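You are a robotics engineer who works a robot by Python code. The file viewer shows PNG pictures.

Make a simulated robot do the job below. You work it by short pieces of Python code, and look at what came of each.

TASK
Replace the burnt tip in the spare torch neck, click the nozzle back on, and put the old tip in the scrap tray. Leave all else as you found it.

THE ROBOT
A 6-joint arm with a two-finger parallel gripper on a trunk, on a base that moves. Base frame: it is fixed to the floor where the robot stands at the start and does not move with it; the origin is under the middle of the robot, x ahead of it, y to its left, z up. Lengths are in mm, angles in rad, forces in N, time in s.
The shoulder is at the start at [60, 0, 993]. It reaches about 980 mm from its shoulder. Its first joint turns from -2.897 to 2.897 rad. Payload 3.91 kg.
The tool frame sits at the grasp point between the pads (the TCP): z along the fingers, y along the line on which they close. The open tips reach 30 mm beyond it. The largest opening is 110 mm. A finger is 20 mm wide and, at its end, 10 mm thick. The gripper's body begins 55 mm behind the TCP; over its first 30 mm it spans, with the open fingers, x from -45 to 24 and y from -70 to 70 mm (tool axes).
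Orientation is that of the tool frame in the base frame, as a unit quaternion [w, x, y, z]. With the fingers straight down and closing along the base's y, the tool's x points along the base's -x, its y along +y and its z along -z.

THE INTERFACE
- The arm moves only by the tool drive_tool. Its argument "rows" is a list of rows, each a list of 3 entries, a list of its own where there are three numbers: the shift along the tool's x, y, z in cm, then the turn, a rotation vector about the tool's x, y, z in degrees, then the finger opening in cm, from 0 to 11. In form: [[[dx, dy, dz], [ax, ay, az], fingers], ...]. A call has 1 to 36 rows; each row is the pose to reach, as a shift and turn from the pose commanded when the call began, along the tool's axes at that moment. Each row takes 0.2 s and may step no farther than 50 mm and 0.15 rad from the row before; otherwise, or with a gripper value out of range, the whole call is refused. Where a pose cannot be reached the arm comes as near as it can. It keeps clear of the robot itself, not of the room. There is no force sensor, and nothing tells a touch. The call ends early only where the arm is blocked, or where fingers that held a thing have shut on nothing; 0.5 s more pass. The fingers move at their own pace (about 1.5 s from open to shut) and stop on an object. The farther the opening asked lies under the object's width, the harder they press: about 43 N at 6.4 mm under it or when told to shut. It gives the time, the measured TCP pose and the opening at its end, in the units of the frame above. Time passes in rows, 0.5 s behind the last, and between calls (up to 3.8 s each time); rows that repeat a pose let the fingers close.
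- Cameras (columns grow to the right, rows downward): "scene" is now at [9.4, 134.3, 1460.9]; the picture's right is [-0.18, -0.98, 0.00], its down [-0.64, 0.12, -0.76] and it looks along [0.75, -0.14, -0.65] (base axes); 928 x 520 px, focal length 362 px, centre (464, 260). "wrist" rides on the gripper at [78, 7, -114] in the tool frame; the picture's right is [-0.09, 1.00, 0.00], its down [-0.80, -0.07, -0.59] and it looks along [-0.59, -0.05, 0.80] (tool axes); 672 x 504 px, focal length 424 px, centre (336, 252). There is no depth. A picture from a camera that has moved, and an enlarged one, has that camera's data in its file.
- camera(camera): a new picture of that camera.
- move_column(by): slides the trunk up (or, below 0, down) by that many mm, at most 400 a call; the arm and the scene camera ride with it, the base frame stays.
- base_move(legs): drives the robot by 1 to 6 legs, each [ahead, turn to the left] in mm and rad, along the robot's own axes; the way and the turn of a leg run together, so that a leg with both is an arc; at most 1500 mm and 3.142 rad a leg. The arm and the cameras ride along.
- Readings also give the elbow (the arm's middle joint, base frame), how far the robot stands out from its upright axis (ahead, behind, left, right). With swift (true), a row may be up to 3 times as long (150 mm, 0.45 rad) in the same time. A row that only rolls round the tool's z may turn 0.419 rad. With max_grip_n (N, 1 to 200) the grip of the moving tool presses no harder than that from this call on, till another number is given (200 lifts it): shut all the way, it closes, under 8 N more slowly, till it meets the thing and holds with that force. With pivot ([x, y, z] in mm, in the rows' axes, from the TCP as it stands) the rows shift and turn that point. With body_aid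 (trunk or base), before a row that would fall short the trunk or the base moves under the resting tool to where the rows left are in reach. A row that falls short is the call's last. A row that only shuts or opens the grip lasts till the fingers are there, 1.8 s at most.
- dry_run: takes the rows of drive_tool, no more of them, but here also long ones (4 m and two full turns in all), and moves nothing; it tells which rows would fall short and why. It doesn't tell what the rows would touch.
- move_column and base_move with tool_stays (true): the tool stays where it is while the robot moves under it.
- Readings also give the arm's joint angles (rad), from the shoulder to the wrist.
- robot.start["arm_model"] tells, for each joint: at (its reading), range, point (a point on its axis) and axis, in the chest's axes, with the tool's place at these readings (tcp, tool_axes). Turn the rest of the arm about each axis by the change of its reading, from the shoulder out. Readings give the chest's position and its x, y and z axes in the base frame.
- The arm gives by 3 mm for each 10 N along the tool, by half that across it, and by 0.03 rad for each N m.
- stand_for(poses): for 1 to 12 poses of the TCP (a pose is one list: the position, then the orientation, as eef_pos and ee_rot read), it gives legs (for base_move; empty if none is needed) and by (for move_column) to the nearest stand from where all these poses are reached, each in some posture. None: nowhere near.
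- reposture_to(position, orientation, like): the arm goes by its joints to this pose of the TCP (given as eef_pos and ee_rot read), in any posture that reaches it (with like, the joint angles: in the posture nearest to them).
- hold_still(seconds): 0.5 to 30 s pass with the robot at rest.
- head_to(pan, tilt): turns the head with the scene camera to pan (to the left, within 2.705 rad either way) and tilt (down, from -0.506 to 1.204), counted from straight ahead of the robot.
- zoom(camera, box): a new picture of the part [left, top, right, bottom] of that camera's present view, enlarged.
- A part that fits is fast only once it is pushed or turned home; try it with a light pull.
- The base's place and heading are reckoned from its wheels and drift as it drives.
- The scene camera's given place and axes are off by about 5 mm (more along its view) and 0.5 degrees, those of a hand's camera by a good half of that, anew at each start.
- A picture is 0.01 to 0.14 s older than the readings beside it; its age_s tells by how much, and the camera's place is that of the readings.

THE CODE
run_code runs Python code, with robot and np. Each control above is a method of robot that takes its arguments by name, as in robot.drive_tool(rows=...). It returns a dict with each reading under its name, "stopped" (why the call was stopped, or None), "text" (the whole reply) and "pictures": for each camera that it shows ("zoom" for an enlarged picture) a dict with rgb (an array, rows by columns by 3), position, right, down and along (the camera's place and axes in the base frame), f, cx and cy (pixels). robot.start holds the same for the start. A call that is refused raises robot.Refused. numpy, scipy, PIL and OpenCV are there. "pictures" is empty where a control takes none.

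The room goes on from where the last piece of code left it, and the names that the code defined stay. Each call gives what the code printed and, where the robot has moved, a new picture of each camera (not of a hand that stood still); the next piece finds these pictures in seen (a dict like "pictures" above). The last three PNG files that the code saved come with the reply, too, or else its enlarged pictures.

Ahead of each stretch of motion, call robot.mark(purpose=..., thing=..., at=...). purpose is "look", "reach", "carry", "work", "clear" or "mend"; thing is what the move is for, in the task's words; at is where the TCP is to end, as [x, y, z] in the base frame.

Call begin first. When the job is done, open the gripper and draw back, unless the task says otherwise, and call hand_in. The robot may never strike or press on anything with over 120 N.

Request:
begin()

```text
The code runs in /workdir/runs/start0.
clock: 0.0
eef_pos: [303.0, 304.9, 1225.8]
ee_rot: [0.001, 0.0, 1.0, 0.001]
grip_width: 109.9
joint angles: [-0.899, -0.045, 0.0, 1.62, 0.0, 1.569, 0.899]
elbow: [71.7, 13.4, 1393.8]
trunk travel left (down, up): [-418.0, 192.0]
robot x, y, heading: [-0.1, 3.0, -0.003]
stands out: [357.0, 260.0, 375.0, 263.0]
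chest position: [0.5, 1.1, 993.7]
chest axes: [[1.0, 0.0, 0.0], [0.0, 1.0, 0.0], [0.0, 0.0, 1.0]]
head pan, tilt: [-0.182, 0.709]
at 0 s; pictures: scene, wrist
```

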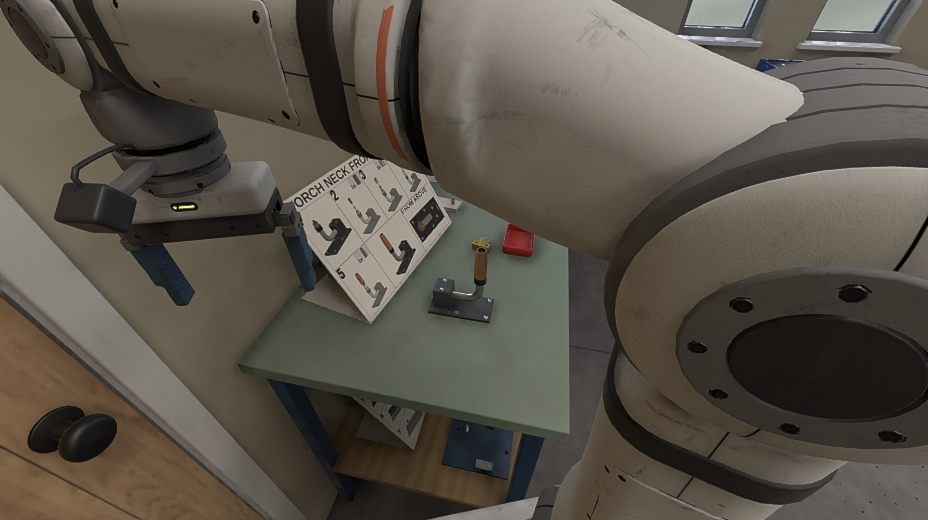

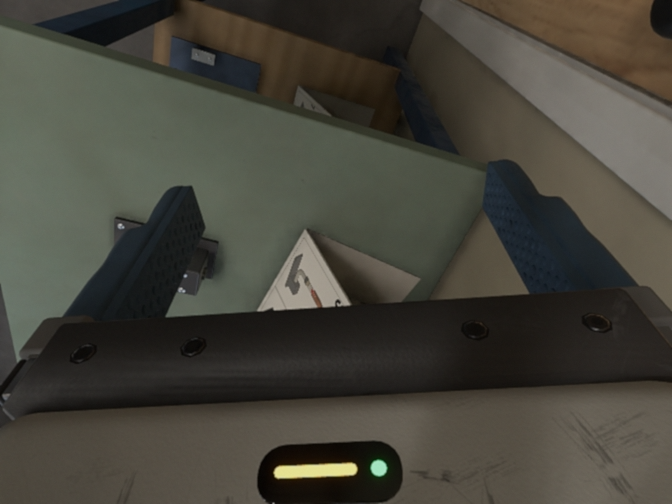

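```python
print(robot.start.keys())
print(robot.start['arm_model'])
from PIL import Image
def sv(p,name):
    Image.fromarray(p['rgb']).save(name)
z=robot.zoom(camera='scene',box=[270,140,470,330]); sv(z['pictures']['zoom'],'a.png')
z=robot.zoom(camera='scene',box=[410,190,560,340]); sv(z['pictures']['zoom'],'b.png')
print(z['text'])
print({k:v for k,v in z['pictures']['zoom'].items() if k!='rgb'})
```

```text
dict_keys(['stopped', 'text', 'clock', 'eef_pos', 'ee_rot', 'grip_width', 'joint angles', 'elbow', 'trunk travel left (down, up)', 'robot x, y, heading', 'stands out', 'chest position', 'chest axes', 'head pan, tilt', 'pictures', 'arm_model'])
{'at': [-0.89902, -0.04608, 0.0, 1.61932, 0.0, 1.56835, 0.89884], 'range': [[-2.86234, 2.86234], [-1.46608, 2.05949], [0.0, 0.0], [0.03491, 2.56563], [-2.86234, 2.86234], [-2.00713, 2.00713], [-3.00197, 3.00197]], 'point': [[60.0, 0.0, -159.8], [60.0, 0.0, 0.2], [56.5, -4.4, 120.0], [72.0, 15.1, 401.5], [145.8, 107.8, 439.0], [302.4, 304.7, 438.4], [302.4, 304.7, 368.4]], 'axis': [[0.0, 0.0, -1.0], [-0.7827, 0.6224, 0.0], [0.0, 0.0, 0.0], [-0.7827, 0.6224, 0.0], [0.6224, 0.7827, -0.0023], [-0.7827, 0.6224, 0.0], [0.0, 0.0001, -1.0]], 'slides': [False, False, False, False, False, False, False], 'tcp': [302.4, 304.7, 233.4], 'tool_axes': [[-1.0, -0.0001, 0.0], [-0.0001, 1.0, 0.0001], [0.0, 0.0001, -1.0]]}
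3.47 times; it has an f, cx and cy of its own
{'position': array([   9.4,  134.3, 1460.9]), 'right': array([-1.808e-01, -9.835e-01,  1.000e-04]), 'down': array([-0.6397,  0.1176, -0.7596]), 'along': array([ 0.7471, -0.1374, -0.6504]), 'f': 1255.5, 'cx': 391.2, 'cy': 242.7, 'age_s': 0.037}
at 0 s; pictures: a.png, b.png
```

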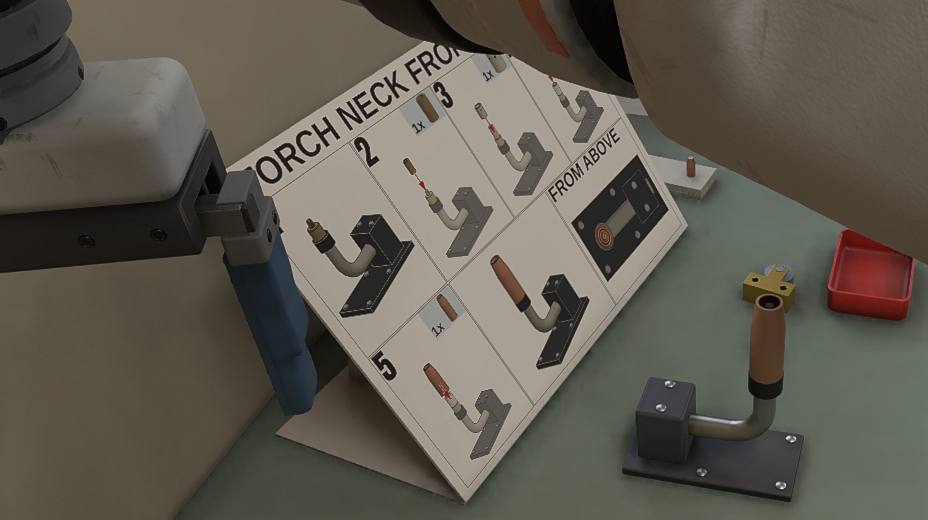

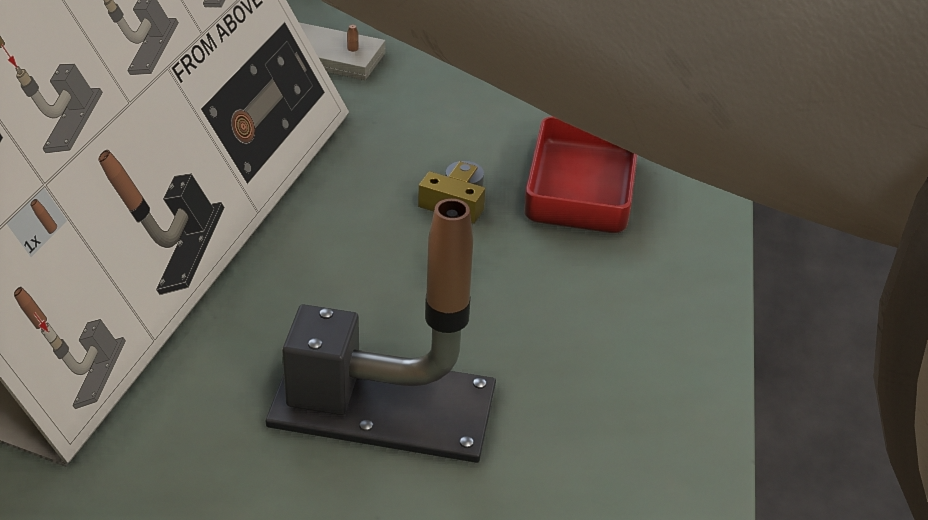

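```python
def zm(box,name,cam='scene'):
    z=robot.zoom(camera=cam,box=box); p=z['pictures']['zoom']; sv(p,name); return p
a=zm([300,150,455,237],'a.png')
b=zm([300,225,455,325],'b.png')
c=zm([430,185,545,265],'c.png')
```

```text
at 0 s; pictures: a.png, b.png, c.png
```

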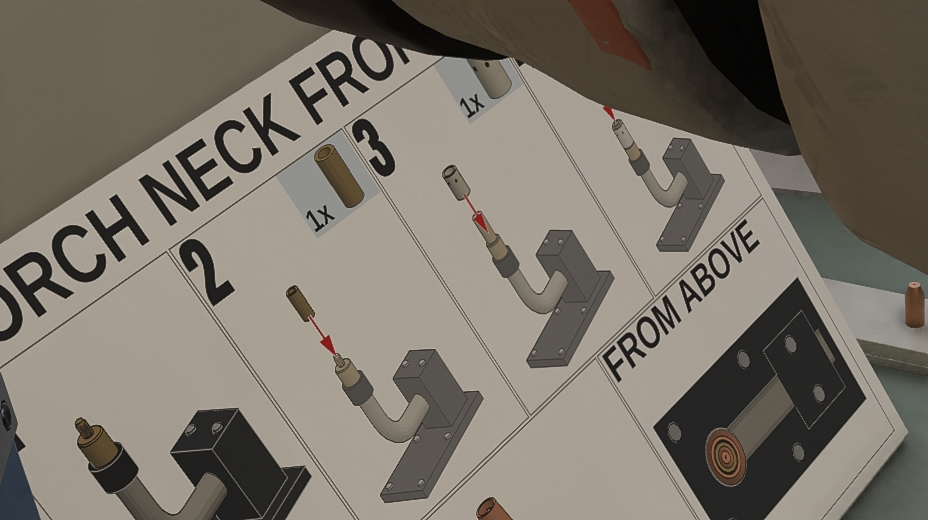

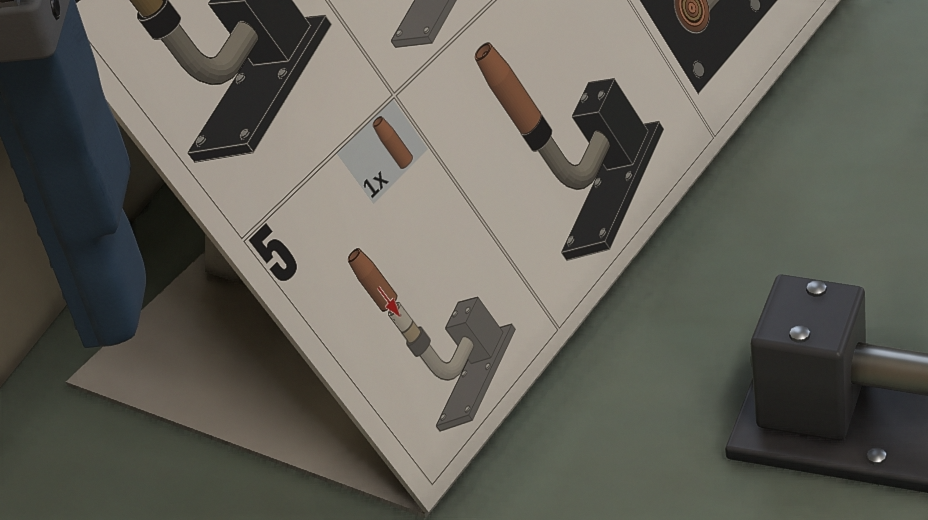

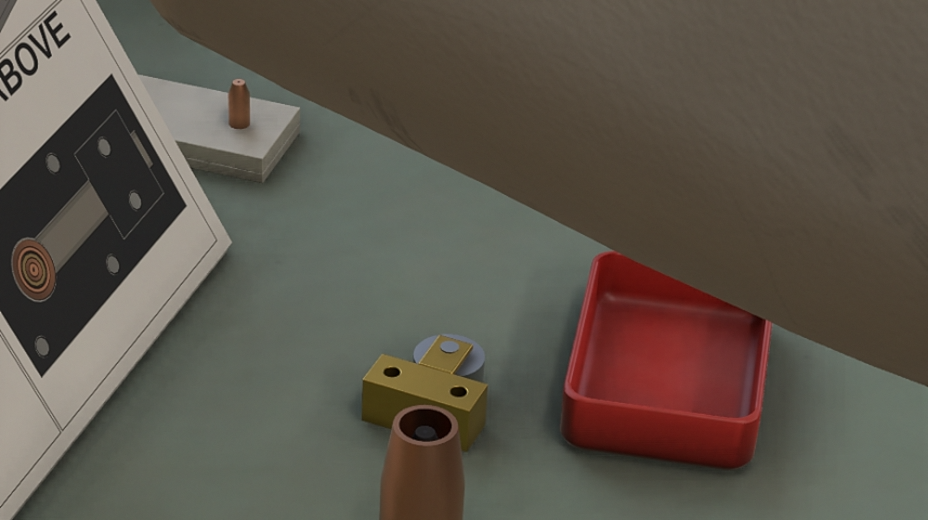

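```python
S=robot.start['pictures']['scene']; W=robot.start['pictures']['wrist']
def ray(p,u,v):
    d=np.array(p['along'])+np.array(p['right'])*(u-p['cx'])/p['f']+np.array(p['down'])*(v-p['cy'])/p['f']
    return np.array(p['position'],float), d/np.linalg.norm(d)
def tri(*rs):
    A=np.zeros((3,3));b=np.zeros(3)
    for o,d in rs:
        M=np.eye(3)-np.outer(d,d);A+=M;b+=M@o
    x=np.linalg.solve(A,b)
    return x,[float(np.linalg.norm(np.cross(x-o,d))) for o,d in rs]
def onz(p,u,v,z):
    o,d=ray(p,u,v); return o+d*(z-o[2])/d[2]
def proj(p,X):
    d=np.array(X,float)-p['position']; a=d@p['along']
    return np.array([p['cx']+p['f']*(d@p['right'])/a,p['cy']+p['f']*(d@p['down'])/a])
np.set_printoptions(precision=2,suppress=True)
print(tri(ray(S,370,323),ray(W,306,229)))
print(tri(ray(S,303,297),ray(W,420,279)))
print(tri(ray(S,490,321),ray(W,116,217)))
w=zm([80,170,260,305],'a.png','wrist')
s=zm([420,235,510,330],'b.png')
s2=zm([320,380,560,515],'c.png')
```

```text
(array([542.69, 242.16, 849.99]), [0.25447418228254165, 0.25447418228229185])
(array([665.37, 404.14, 832.11]), [1.843622688097204, 1.8436226880970266])
(array([502.27, -13.71, 847.94]), [0.36931823263521146, 0.3693182326352099])
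at 0 s; pictures: a.png, b.png, c.png
```

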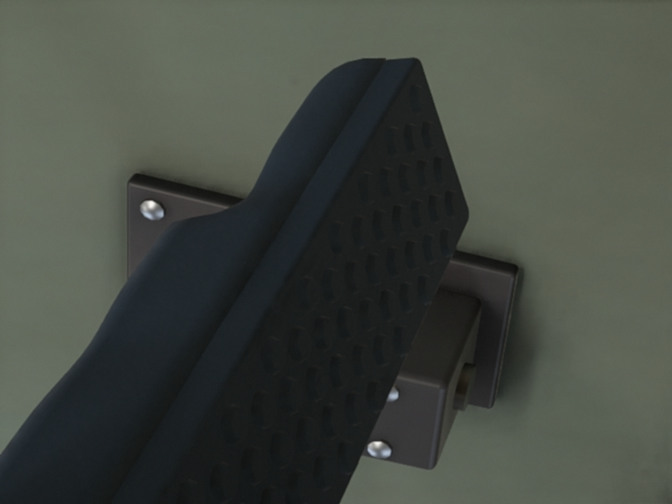

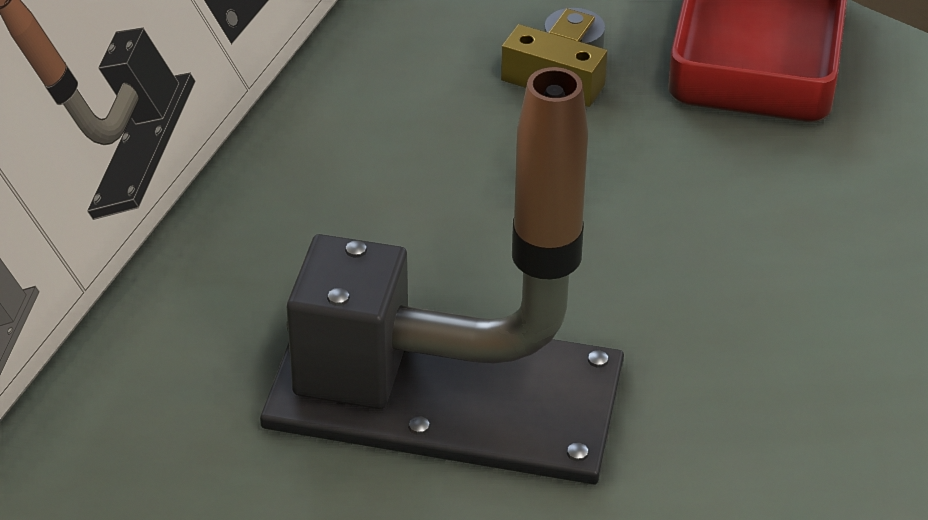

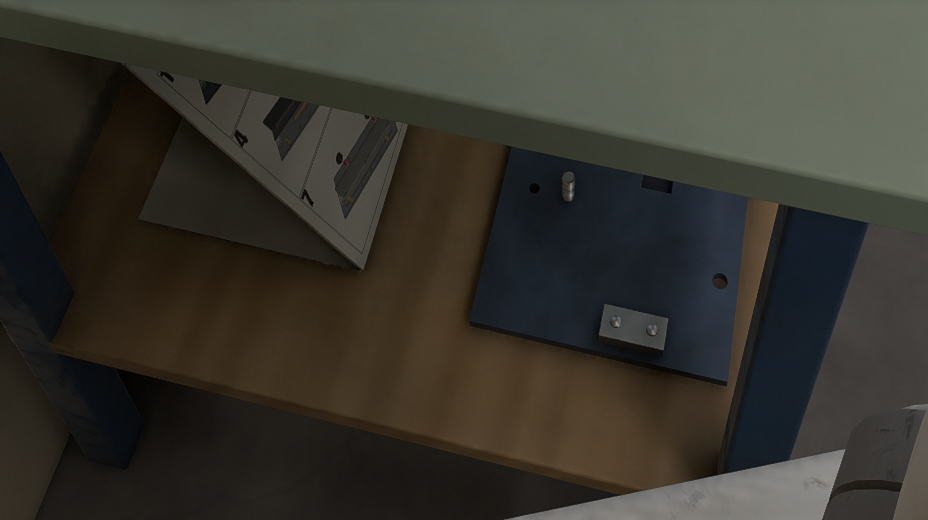

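```python
print('screw',tri(ray(s,578,451),ray(w,152,209)))
print('screw top',tri(ray(s,356,247),ray(w,379,450)))
print('plate corner',tri(ray(s,598,474),ray(w,132,176)),tri(ray(s,262,420),ray(w,520,266)))
ZT=843
for n,(u,v) in dict(tblNL=(240,364),tblNR=(569,428),tblR=(569,250),cardN=(370,323),cardF=(452,223),tray1=(503,254),tray2=(532,257),blk=(458,211),brass=(481,250)).items(): print(n,onz(S,u,v,ZT))
print('plate',[onz(s,u,v,ZT+8) for u,v in [(598,474),(262,420),(623,351)]])
for zz in (960,980,1000,1020): print(zz,onz(s,554,84,zz))
for zz in (900,920,940): print(zz,onz(s,547,258,zz))
print('tip',onz(c,239,123,ZT+15),onz(c,239,81,ZT+15+30))
```

```text
screw (array([510.47,  -6.55, 855.1 ]), [1.7750952432546827, 1.7750952432544325])
screw top (array([587.47,  69.76, 907.87]), [1.7922555950773262, 1.7922555950775718])
plate corner (array([499.96, -12.15, 850.49]), [0.6376706322607115, 0.6376706322605832]) (array([555.64, 115.56, 845.49]), [0.0077155328866018655, 0.007715532886695897])
tblNL [489.76 493.28 843.  ]
tblNR [254.65 -92.45 843.  ]
tblR [ 708.73 -283.68  843.  ]
cardN [548.5 243.5 843. ]
cardF [892.27   8.27 843.  ]
tray1 [ 724.59 -103.29  843.  ]
tray2 [ 698.64 -175.58  843.  ]
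blk [953.37 -20.3  843.  ]
brass [751.83 -49.09 843.  ]
plate [array([498.8 , -11.69, 851.  ]), array([550.76, 115.73, 851.  ]), array([561.44, -37.48, 851.  ])]
960 [609.87 -15.07 960.  ]
980 [585.89  -9.1  980.  ]
1000 [ 561.92   -3.14 1000.  ]
1020 [ 537.94    2.83 1020.  ]
900 [572.78  -5.85 900.  ]
920 [552.69  -0.85 920.  ]
940 [532.6    4.14 940.  ]
tip [973.17  -7.65 858.  ] [961.71  -6.42 888.  ]
at 0 s; pictures: none, as the robot has not moved
```

```python
print(robot.stand_for(poses=[[540,2,1000,0,0,1,0],[540,2,1110,0,0,1,0],[970,-8,880,0,0,1,0],[760,-160,900,0,0,1,0]])['text'])
robot.mark(purpose='look',thing='floor round the base and the aisle by the bench',at=[303,305,1226])
r=robot.head_to(pan=-1.75,tilt=1.0); print(r['text'])
```

```text
legs: [[0.0, -0.862], [691.5, 0.0], [0.0, 0.862]]
by: 0.0
clock: 2.0
eef_pos: [303.0, 304.9, 1225.8]
ee_rot: [0.001, 0.0, 1.0, 0.001]
grip_width: 109.9
joint angles: [-0.899, -0.045, 0.0, 1.62, 0.0, 1.569, 0.899]
elbow: [71.7, 13.4, 1393.8]
trunk travel left (down, up): [-418.0, 192.0]
robot x, y, heading: [-0.1, 3.0, -0.003]
stands out: [357.0, 260.0, 375.0, 263.0]
chest position: [0.5, 1.1, 993.7]
chest axes: [[1.0, 0.0, 0.0], [0.0, 1.0, 0.0], [0.0, 0.0, 1.0]]
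head pan, tilt: [-1.752, 1.002]
at 2 s; pictures: scene, wrist
```

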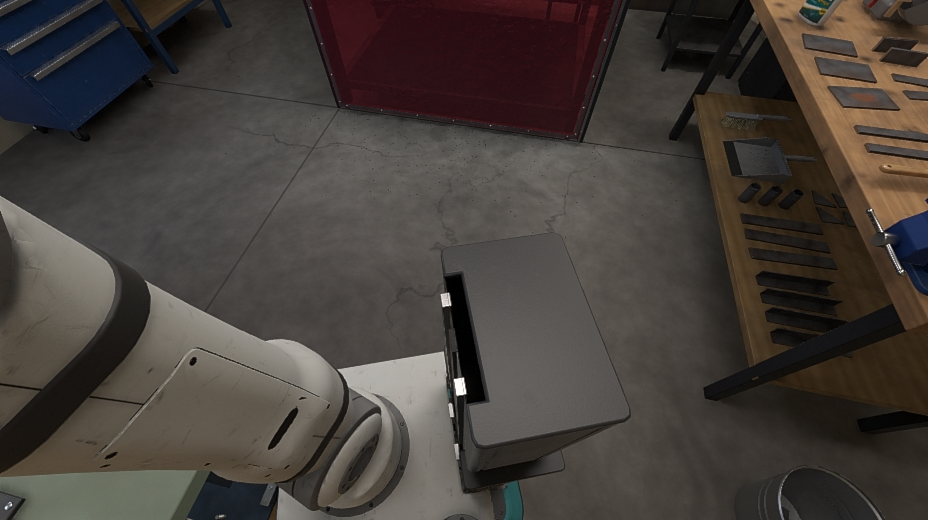

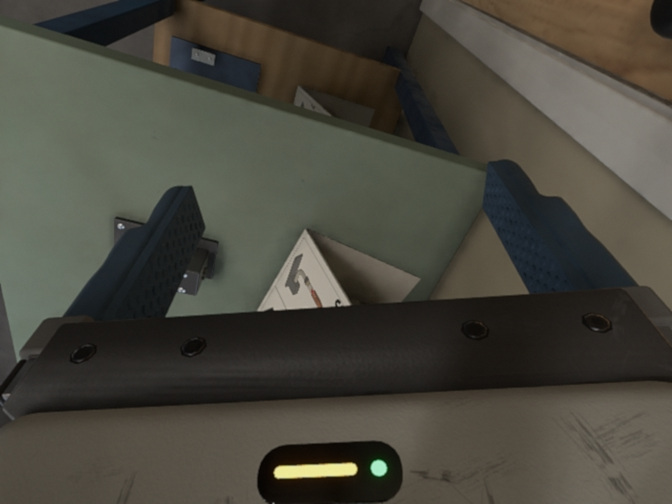

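```python
S2=seen['scene']
print({k:v for k,v in S2.items() if k!='rgb'})
for zz in (650,700,750,800): print(zz,proj(S2,[60,1,zz]), onz(S2,440,353,zz),onz(S2,340,370,zz),onz(S2,278,490,zz))
print('bench corner',onz(S2,209,472,843))
print('floor',[onz(S2,u,v,0) for u,v in [(340,107),(580,142),(85,140),(150,85),(710,398),(208,308)]])
print('bench leg',[onz(S,u,v,zz) for u,v,zz in [(545,437,800),(520,432,800),(350,500,0)]])
a=zm([180,330,580,520],'a.png')
```

```text
{'position': array([ -89.4,   79.8, 1437.4]), 'right': array([-0.98,  0.18,  0.  ]), 'down': array([ 0.15,  0.83, -0.54]), 'along': array([-0.1 , -0.53, -0.84]), 'f': 362.2, 'cx': 464.0, 'cy': 260.0, 'age_s': 0.026}
650 [379.46 460.37] [ -83.76 -184.8   650.  ] [ 134.24 -186.65  650.  ] [245.83  15.46 650.  ]
700 [373.97 458.33] [ -84.12 -168.    700.  ] [ 120.03 -169.73  700.  ] [224.55  19.54 700.  ]
750 [367.72 455.99] [ -84.47 -151.19  750.  ] [ 105.83 -152.81  750.  ] [203.26  23.63 750.  ]
800 [360.53 453.31] [ -84.83 -134.39  800.  ] [  91.63 -135.89  800.  ] [181.97  27.72 800.  ]
bench corner [261.85  -8.65 843.  ]
floor [array([  321.3 , -2123.73,     0.  ]), array([-1084.71, -1521.35,     0.  ]), array([ 1820.89, -2071.92,     0.  ]), array([ 1596.67, -2605.73,     0.  ]), array([-1059.91,   -46.82,     0.  ]), array([ 883.18, -782.15,    0.  ])]
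bench leg [array([264.33, -59.7 , 800.  ]), array([280.9, -18.4, 800. ]), array([490.72, 450.95,   0.  ])]
at 2 s; pictures: a.png
```

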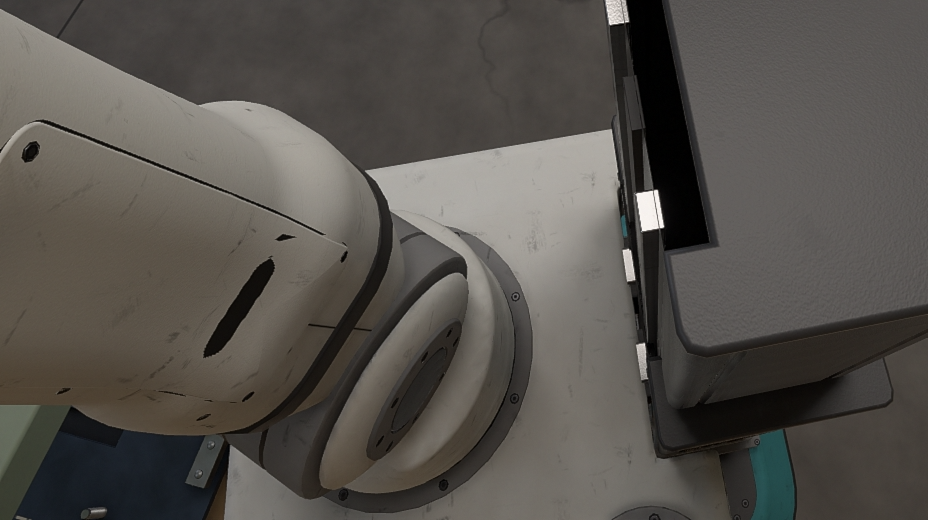

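```python
robot.mark(purpose='reach',thing='spare torch neck (stand at the front of the bench)',at=[692,-216,1226])
r=robot.base_move(legs=[[-130,0],[0,-1.8],[1020,2.06]]); print(r['text'])
r=robot.head_to(pan=0.8,tilt=0.72); print(r['text'])
```

```text
clock: 13.9
eef_pos: [696.5, -234.4, 1227.3]
ee_rot: [0.0, -0.158, 0.988, -0.002]
grip_width: 109.9
joint angles: [-0.899, -0.045, 0.0, 1.618, -0.002, 1.571, 0.899]
elbow: [567.3, -579.5, 1393.1]
trunk travel left (down, up): [-418.0, 192.0]
robot x, y, heading: [503.4, -616.7, 0.317]
stands out: [357.0, 260.0, 375.0, 263.0]
chest position: [502.3, -618.4, 993.7]
chest axes: [[0.9507, 0.3102, 0.0003], [-0.3102, 0.9507, 0.0], [-0.0003, -0.0001, 1.0]]
head pan, tilt: [-1.752, 1.002]
cut short: leg 3
clock: 16.6
eef_pos: [697.4, -233.0, 1226.3]
ee_rot: [0.001, -0.157, 0.988, -0.001]
grip_width: 109.9
joint angles: [-0.899, -0.045, 0.0, 1.618, -0.002, 1.571, 0.901]
elbow: [567.3, -579.5, 1393.1]
trunk travel left (down, up): [-418.0, 192.0]
robot x, y, heading: [503.4, -616.7, 0.315]
stands out: [357.0, 260.0, 375.0, 263.0]
chest position: [502.6, -618.2, 993.7]
chest axes: [[0.9508, 0.3097, 0.0], [-0.3097, 0.9508, -0.0001], [0.0, 0.0001, 1.0]]
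head pan, tilt: [0.799, 0.719]
at 17 s; pictures: scene, wrist
```

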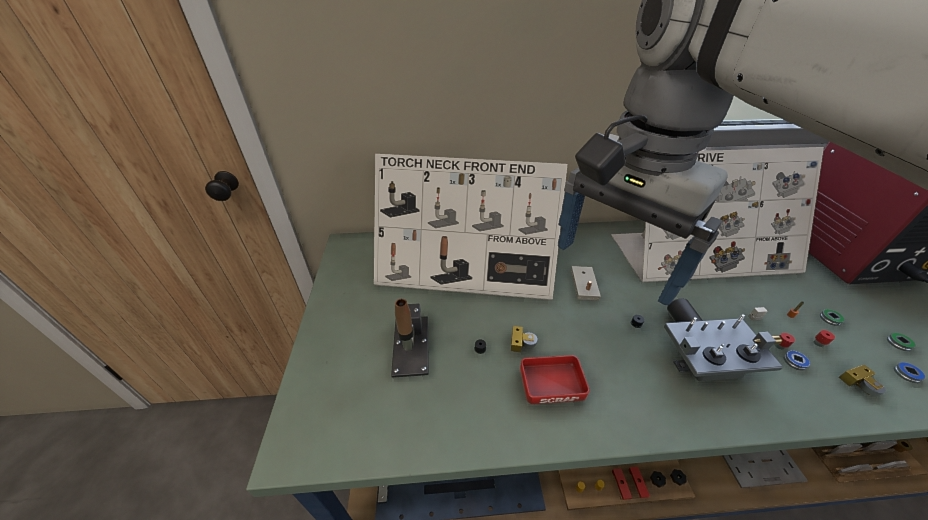

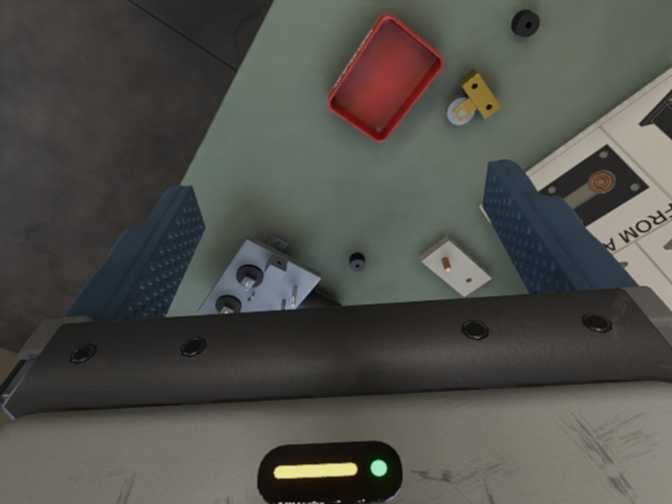

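```python
S3=seen['scene'];W3=seen['wrist']
a=zm([368,148,572,240],'a.png')
sb=zm([545,255,630,310],'b.png')
sn=zm([360,290,460,380],'c.png')
```

```text
at 17 s; pictures: a.png, b.png, c.png
```

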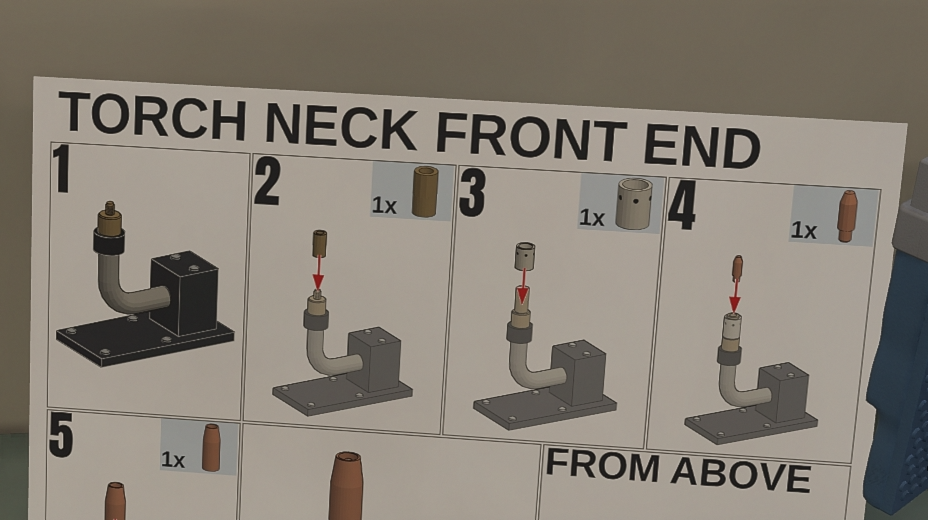

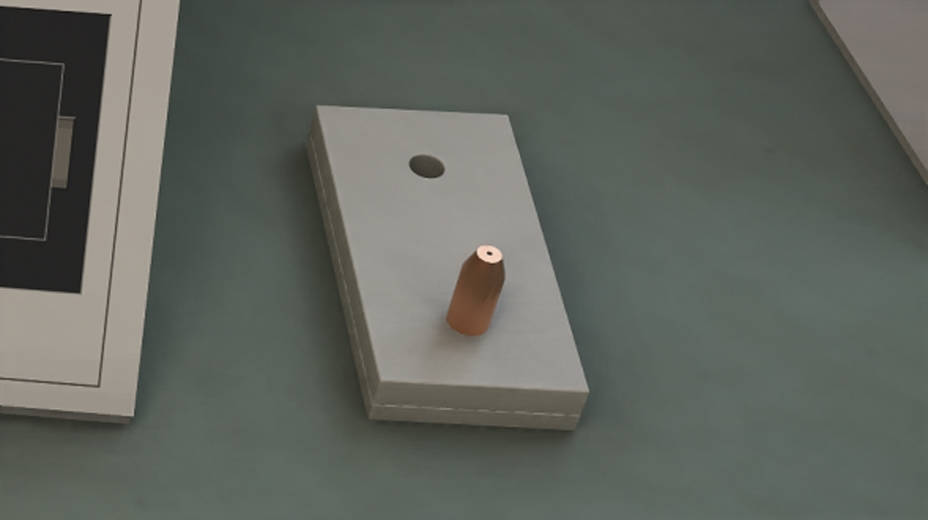

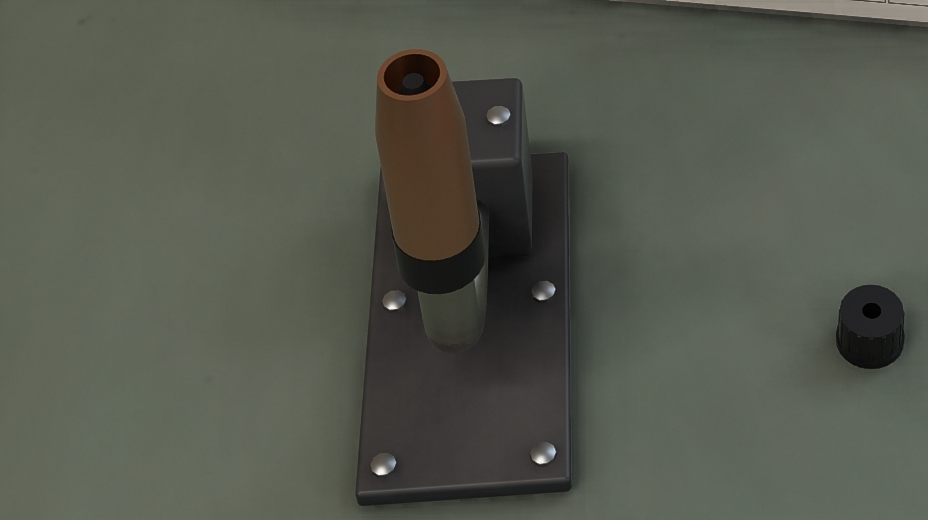

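```python
wb=zm([400,225,512,309],'a.png','wrist')
wt=zm([320,0,550,160],'b.png','wrist')
st=zm([460,315,620,410],'c.png')
```

```text
at 17 s; pictures: a.png, b.png, c.png
```

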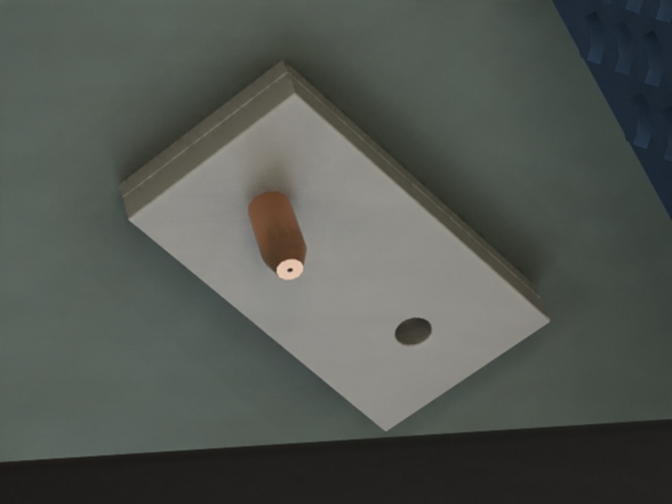

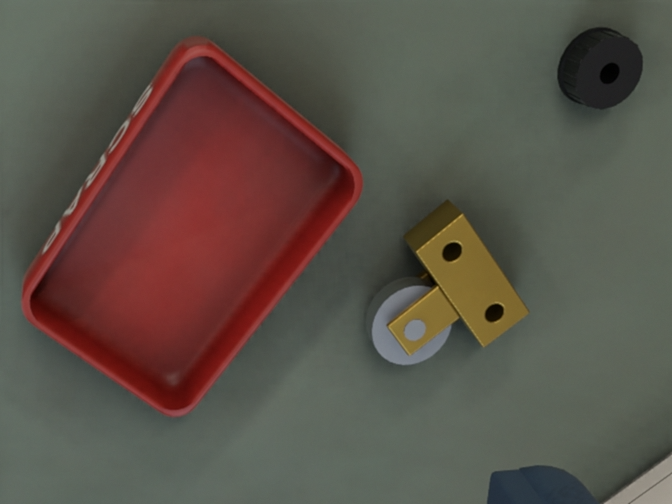

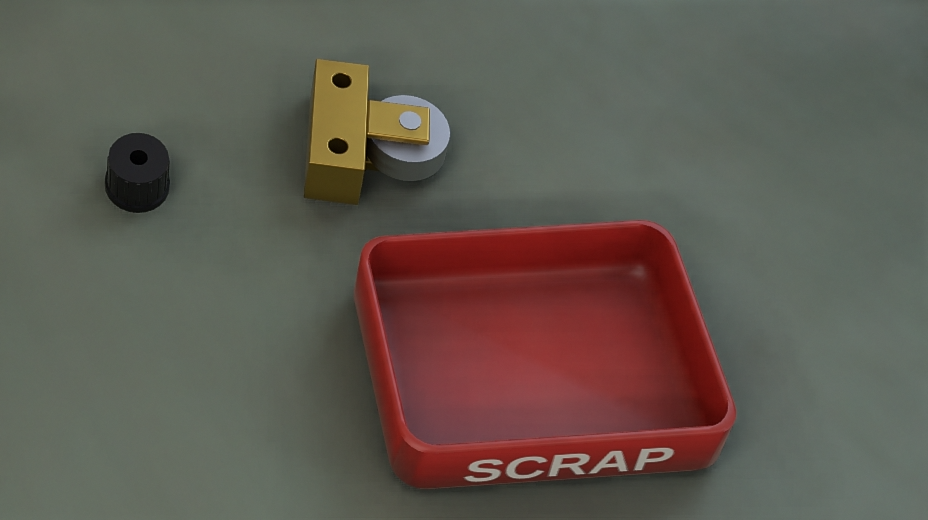

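```python
a=zm([505,172,570,236],'a.png')
for n,ps,pw in [('tiptop',(489,253.5),(289.5,269.5)),('hole',(426.5,166),(413,331)),('c_nl',(380,380),(295,93)),('c_nr',(588,391),(129,218)),('c_fl',(317,105),(550,320)),('c_fr',(508,115),(386,431)),('b_nl',(370,418),(283,61)),('b_nr',(576,430),(119,186))]:
    print(n,tri(ray(sb,*ps),ray(wb,*pw)))
for n,ps,pw in [('knob',(138.5,157),(609,73)),('h1',(338,146),(452,251)),('h2',(341.5,80),(494,313)),('pin',(410,120),(414.5,330))]:
    print(n,tri(ray(st,*ps),ray(wt,*pw)))
print({k:v for k,v in S3.items() if k!='rgb'})
print({k:v for k,v in W3.items() if k!='rgb'})
for zz in (845,851,857):
    print('plate',[onz(sn,u,v,zz) for u,v in [(357,493),(571,480),(568,153)]])
    print('screws',[onz(sn,u,v,zz+1) for u,v in [(383,464),(542.5,453),(394,299.5),(543,290)]])
for zz in (990,1000,1010,1020): print(zz,onz(sn,412,74.5,zz))
```

```text
tiptop (array([976.96,   7.11, 837.72]), [1.2917176394181737, 1.291717639418255])
hole (array([1013.86,   65.21,  804.37]), [0.6998761936244152, 0.6998761936243779])
c_nl (array([936.64,  -3.92, 819.74]), [0.9419293769495483, 0.9419293769495458])
c_nr (array([982.77, -30.37, 819.43]), [1.7235973059100405, 1.7235973059100886])
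c_fl (array([1002.82,  100.18,  803.57]), [0.13807915405247326, 0.1380791540524158])
c_fr (array([1056.86,   77.95,  795.95]), [0.8326011368159479, 0.8326011368157108])
b_nl (array([936.59,  -4.2 , 805.83]), [0.7674043634156893, 0.7674043634157792])
b_nr (array([984.28, -29.91, 803.59]), [1.726726254750984, 1.7267262547510307])
knob (array([646.02, -42.13, 850.51]), [0.17655529200525763, 0.17655529200530845])
h1 (array([714.57, -71.  , 851.12]), [0.4242844694970617, 0.42428446949708504])
h2 (array([733.24, -44.37, 848.95]), [0.3449415864564097, 0.3449415864563928])
pin (array([746.28, -72.08, 849.28]), [0.6902310037104084, 0.6902310037105178])
{'position': array([ 422.6, -420.7, 1459.8]), 'right': array([ 0.9 , -0.44,  0.  ]), 'down': array([-0.29, -0.59, -0.75]), 'along': array([ 0.33,  0.67, -0.66]), 'f': 362.2, 'cx': 464.0, 'cy': 260.0, 'age_s': 0.034}
{'position': array([ 621. , -251. , 1341.2]), 'right': array([-0.23,  0.97, -0.  ]), 'down': array([0.78, 0.18, 0.59]), 'along': array([ 0.58,  0.13, -0.8 ]), 'f': 423.9, 'cx': 336.0, 'cy': 252.0, 'age_s': 0.021}
plate [array([463.16, -27.6 , 845.  ]), array([527.73, -54.04, 845.  ]), array([578.6 ,  75.14, 845.  ])]
screws [array([474.06, -21.76, 846.  ]), array([522.83, -41.15, 846.  ]), array([498.14,  39.39, 846.  ]), array([546.94,  19.95, 846.  ])]
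plate [array([462.76, -31.44, 851.  ]), array([526.71, -57.62, 851.  ]), array([577.08,  70.3 , 851.  ])]
screws [array([473.56, -25.66, 852.  ]), array([521.85, -44.86, 852.  ]), array([497.4,  34.9, 852. ]), array([545.72,  15.64, 852.  ])]
plate [array([462.37, -35.28, 857.  ]), array([525.68, -61.2 , 857.  ]), array([575.56,  65.46, 857.  ])]
screws [array([473.05, -29.56, 858.  ]), array([520.87, -48.57, 858.  ]), array([496.67,  30.4 , 858.  ]), array([544.51,  11.33, 858.  ])]
990 [511.14   7.06 990.  ]
1000 [ 509.26   -2.05 1000.  ]
1010 [ 507.37  -11.15 1010.  ]
1020 [ 505.49  -20.26 1020.  ]
at 17 s; pictures: a.png
```

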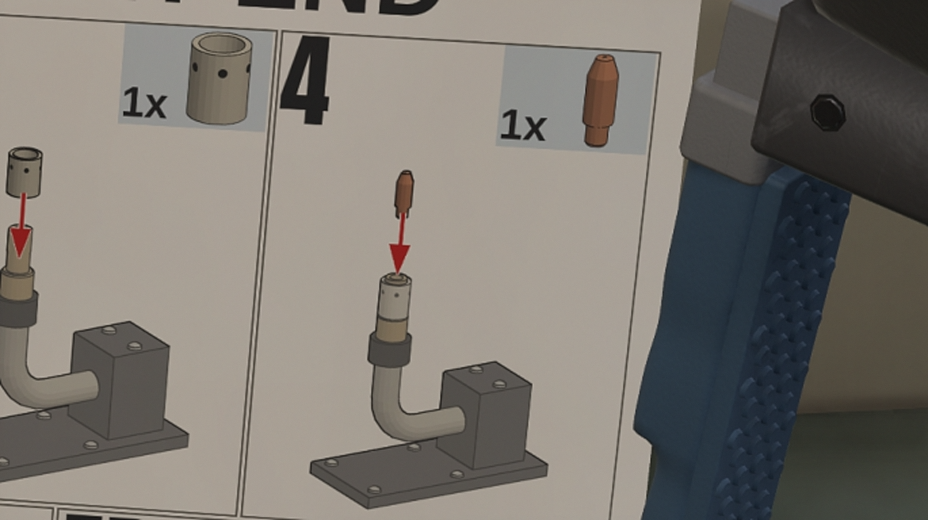

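```python
from scipy.spatial.transform import Rotation as Ro, Slerp
def q2R(q): return Ro.from_quat([q[1],q[2],q[3],q[0]]).as_matrix()
def Rdown(deg):
    a=np.radians(deg); x=np.array([np.cos(a),np.sin(a),0]); z=np.array([0,0,-1.]); return np.c_[x,np.cross(z,x),z]
last=r
CMD=dict(p=np.array(r['eef_pos'],float),R=q2R(r['ee_rot']),g=110.)
LOG=[]
def mkrows(poses):
    rows=[]
    for p,R,g in poses:
        d=CMD['R'].T@(np.array(p)-CMD['p'])/10
        rv=Ro.from_matrix(CMD['R'].T@R).as_rotvec(degrees=True)
        rows.append([[float(x) for x in d],[float(x) for x in rv],float(g)/10])
    return rows
def plan(pts,R=None,g=None,step=35,n=None,rnd=25,rspan=(0,1),gspan=(0,1)):
    P=[CMD['p']]+[np.array(p,float) for p in pts]
    Q=[P[0]]
    for i in range(1,len(P)-1):
        a,b,c=P[i-1],P[i],P[i+1]
        ra=min(rnd,np.linalg.norm(a-b)*.5); rc=min(rnd,np.linalg.norm(c-b)*.5)
        A=b+(a-b)/np.linalg.norm(a-b)*ra; C=b+(c-b)/np.linalg.norm(c-b)*rc
        for t in np.linspace(0,1,12): Q.append((1-t)**2*A+2*t*(1-t)*b+t*t*C)
    Q.append(P[-1]); Q=np.array(Q)
    s=np.r_[0,np.cumsum(np.linalg.norm(np.diff(Q,axis=0),axis=1)+1e-9)]
    R=CMD['R'] if R is None else R; g=CMD['g'] if g is None else g
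    rv=Ro.from_matrix(CMD['R'].T@R).as_rotvec()
    if n is None: n=int(max(2,np.ceil(s[-1]*1.57/step),np.ceil(np.linalg.norm(rv)*1.57/(rspan[1]-rspan[0])/0.14)))
    out=[]
    for k in range(1,n+1):
        t=.5-.5*np.cos(np.pi*k/n)
        p=np.array([np.interp(t*s[-1],s,Q[:,j]) for j in range(3)])
        tr=np.clip((t-rspan[0])/(rspan[1]-rspan[0]),0,1); tg=np.clip((t-gspan[0])/(gspan[1]-gspan[0]),0,1)
        out.append((p,CMD['R']@Ro.from_rotvec(rv*tr).as_matrix(),CMD['g']+(g-CMD['g'])*tg))
    return out
def run(poses,**kw):
    global last
    r=robot.drive_tool(rows=mkrows(poses),**kw); last=r
    CMD.update(p=np.array(poses[-1][0],float),R=poses[-1][1],g=poses[-1][2])
    Rm=q2R(r['ee_rot'])
    LOG.append((dict(CMD),r))
    print('stopped',r['stopped'],'| cmd',CMD['p'],'meas',r['eef_pos'],'err',np.array(r['eef_pos'])-CMD['p'],'rot err deg',Ro.from_matrix(Rm@CMD['R'].T).as_rotvec(degrees=True),'grip',r['grip_width'],'chest',r['chest position'],'joints',r['joint angles'])
    ex=[l for l in r['text'].split('\n') if l.split(':')[0] not in robot.start]
    if ex: print(ex)
    return r
print('bench corner',onz(S3,249,488,843),onz(S3,927,428,843))
print('tray',[onz(st,u,v,868) for u,v in [(365,237),(665,222),(738,427),(408,450)]])
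print('card bottom',onz(S3,375,285,843),onz(S3,553,299,843))
print('new tip base',onz(sb,467,323,858))
print(robot.dry_run(rows=mkrows([([507,-12,1090],Rdown(220),55),([507,-12,985],Rdown(220),55),([590,-135,890],Rdown(220),55),([935,-30,980],Rdown(240),55),([935,-30,890],Rdown(240),55)]))['text'])
```

```text
bench corner [ 213.36 -113.5   843.  ] [1244.99 -520.81  843.  ]
tray [array([ 694.17, -116.66,  868.  ]), array([ 791.2 , -157.62,  868.  ]), array([ 762.45, -228.47,  868.  ]), array([ 663.55, -188.52,  868.  ])]
card bottom [501.52 223.03 843.  ] [856.57  -1.92 843.  ]
new tip base [936.77 -22.53 858.  ]
every row is in reach
at 17 s; pictures: scene, wrist
```

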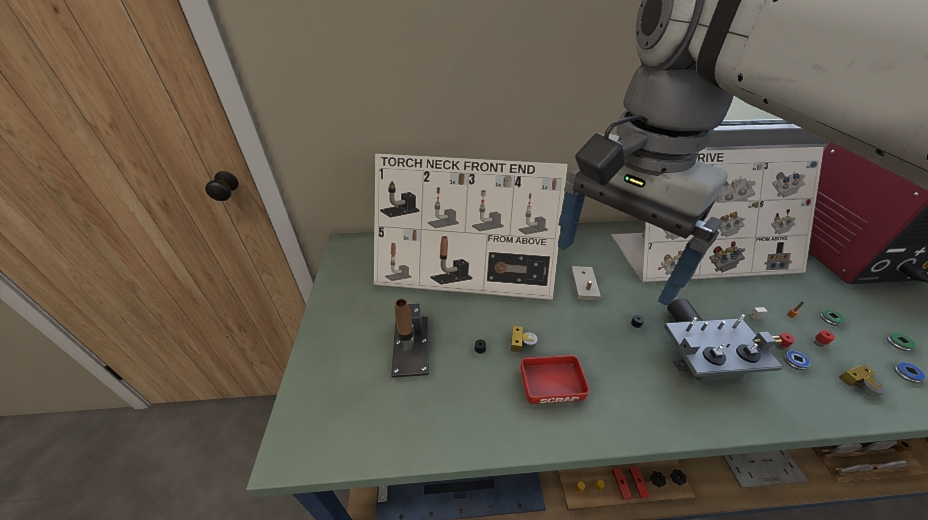

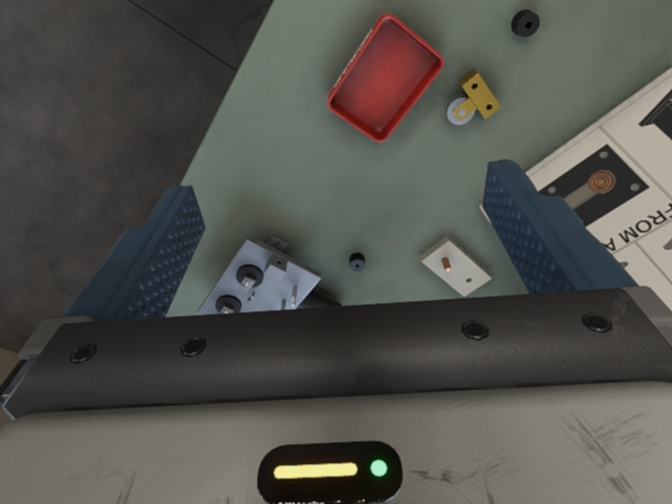

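```python
robot.mark(purpose='reach',thing='nozzle',at=[508,-8,985])
RN=Rdown(220)
r=run(plan([[508,-8,1130],[508,-8,1072]],R=RN,g=56,step=45,rnd=60))
W4=robot.camera(camera='wrist')['pictures']['wrist']
sn2=zm([360,290,460,380],'a.png')
print(proj(W4,[508,-8,1008]))
wn=zm([230,60,430,210],'b.png','wrist')
```

```text
stopped None | cmd [ 508.   -8. 1072.] meas [506.0, -11.1, 1074.1] err [-2.  -3.1  2.1] rot err deg [-0.12  0.32 -0.01] grip 56.2 chest [502.5, -618.2, 993.7] joints [-1.346, 0.494, 0.0, 1.311, 0.007, 1.339, 0.96]
["joints allow a turn about the tool's z of: [1.92, -3.84]"]
[338.37 160.04]
at 20 s; pictures: scene, wrist, a.png, b.png
```

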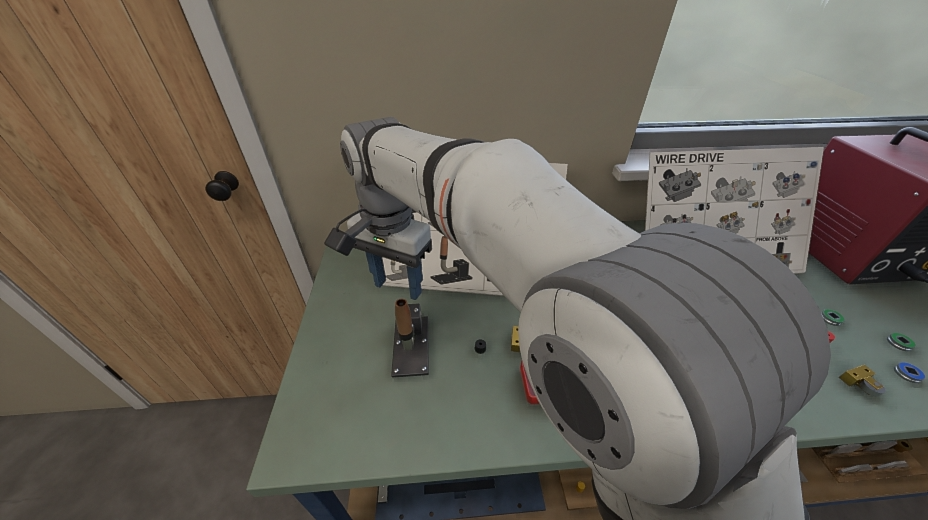

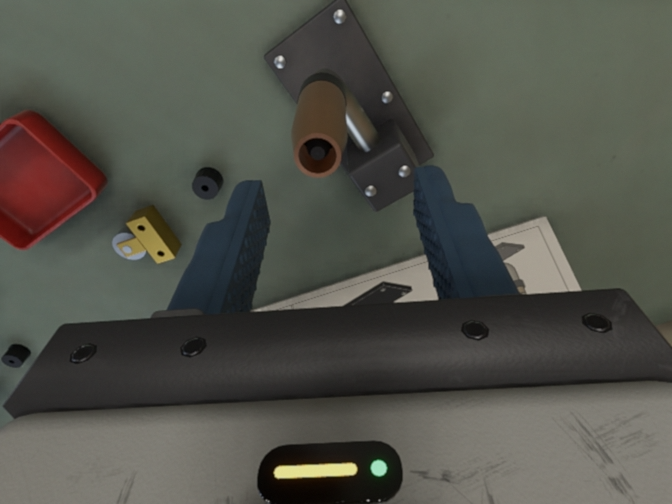

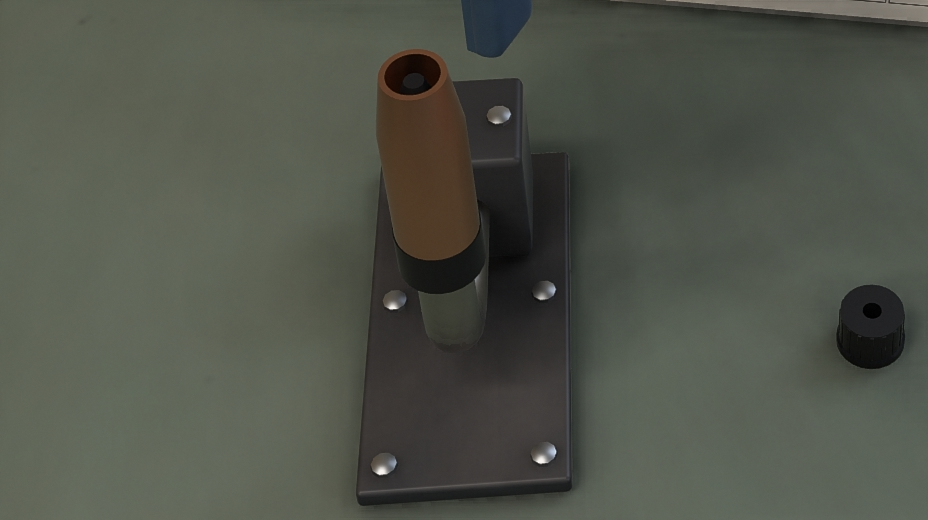

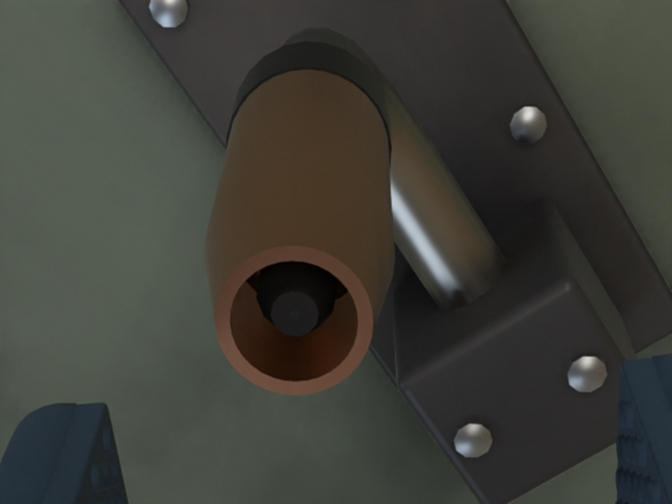

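```python
def pp(p): print({k:(np.round(v,4).tolist()) for k,v in p.items() if k!='rgb'})
pp(W4);pp(wn);pp(seen['wrist']);pp(sn);pp(sn2)
print(robot.camera(camera='wrist')['text'])
w4a=zm([95,160,245,272],'a.png','wrist')
w4b=zm([255,0,415,120],'b.png','wrist')
s4=zm([320,220,470,305],'c.png')
```

```text
{'position': [443.9, -54.6, 1187.2], 'right': [-0.5741, 0.8188, 0.0016], 'down': [0.6621, 0.4632, 0.5891], 'along': [0.4817, 0.3393, -0.808], 'f': 423.9, 'cx': 336.0, 'cy': 252.0, 'age_s': 0.036}
{'position': [443.9, -54.6, 1187.2], 'right': [-0.5741, 0.8188, 0.0016], 'down': [0.6621, 0.4632, 0.5891], 'along': [0.4817, 0.3393, -0.808], 'f': 1424.5, 'cx': 356.2, 'cy': 645.1, 'age_s': 0.036}
{'position': [443.9, -54.6, 1187.2], 'right': [-0.5741, 0.8188, 0.0016], 'down': [0.6621, 0.4632, 0.5891], 'along': [0.4817, 0.3393, -0.808], 'f': 423.9, 'cx': 336.0, 'cy': 252.0, 'age_s': 0.036}
{'position': [422.6, -420.7, 1459.8], 'right': [0.8975, -0.4411, 0.0], 'down': [-0.2908, -0.5917, -0.7518], 'along': [0.3316, 0.6747, -0.6593], 'f': 2092.5, 'cx': 776.0, 'cy': -173.3, 'age_s': 0.034}
{'position': [422.5, -420.7, 1459.8], 'right': [0.8975, -0.441, 0.0001], 'down': [-0.2907, -0.5918, -0.7519], 'along': [0.3316, 0.6748, -0.6593], 'f': 2092.5, 'cx': 776.0, 'cy': -173.3, 'age_s': 0.049}
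taken
at 20 s; pictures: a.png, b.png, c.png
```

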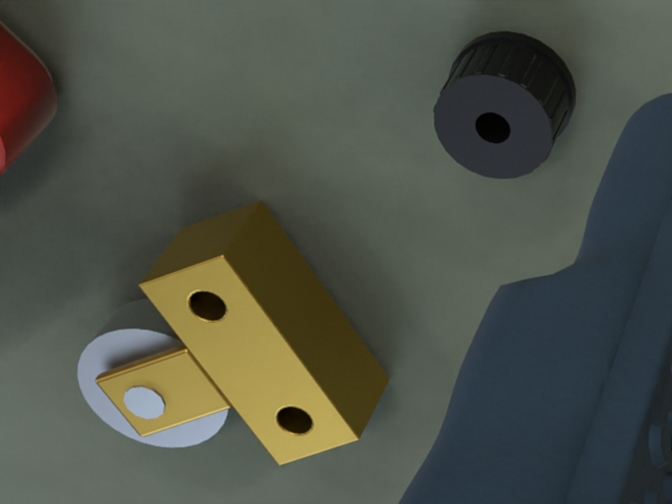

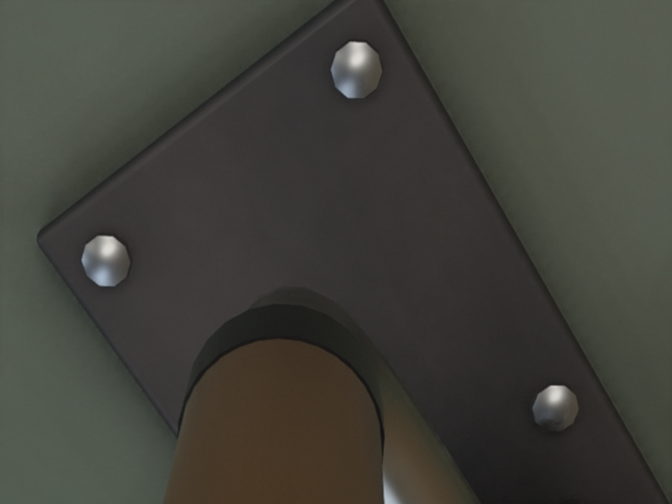

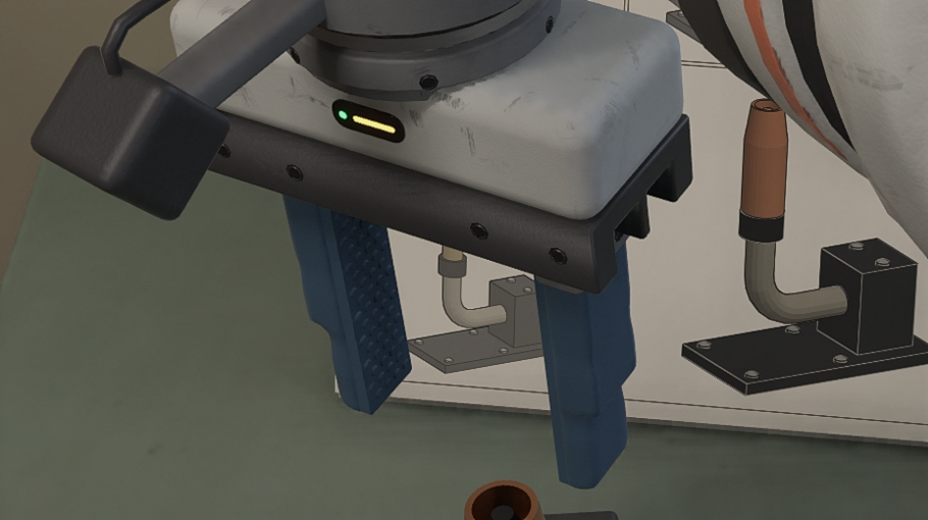

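```python
fl=zm([200,165,312,249],'a.png','wrist')
fr=zm([380,150,492,234],'b.png','wrist')
fb=zm([40,260,640,504],'c.png','wrist')
Rm=q2R(last['ee_rot']);pm=np.array(last['eef_pos'])
def intool(p,pm,Rm):
    q=dict(p); q['position']=Rm.T@(p['position']-pm)
    for k in('right','down','along'): q[k]=Rm.T@p[k]
    return q
pp(intool(W4,pm,Rm)); pp(intool(W,np.array(robot.start['eef_pos']),q2R(robot.start['ee_rot'])))
print(last['ee_rot'],last['eef_pos'])
```

```text
{'position': [76.1705, 6.8069, -112.6587], 'right': [-0.0863, 0.9963, -0.0], 'down': [-0.8016, -0.0693, -0.5938], 'along': [-0.5917, -0.0512, 0.8046], 'f': 423.9, 'cx': 336.0, 'cy': 252.0, 'age_s': 0.036}
{'position': [78.0709, 7.4291, -114.6417], 'right': [-0.089, 0.996, 0.0023], 'down': [-0.8019, -0.0702, -0.5933], 'along': [-0.5909, -0.0545, 0.805], 'f': 423.9, 'cx': 336.0, 'cy': 252.0, 'age_s': 0.024}
[-0.003, -0.342, 0.94, 0.0] [506.0, -11.1, 1074.1]
at 20 s; pictures: a.png, b.png, c.png
```

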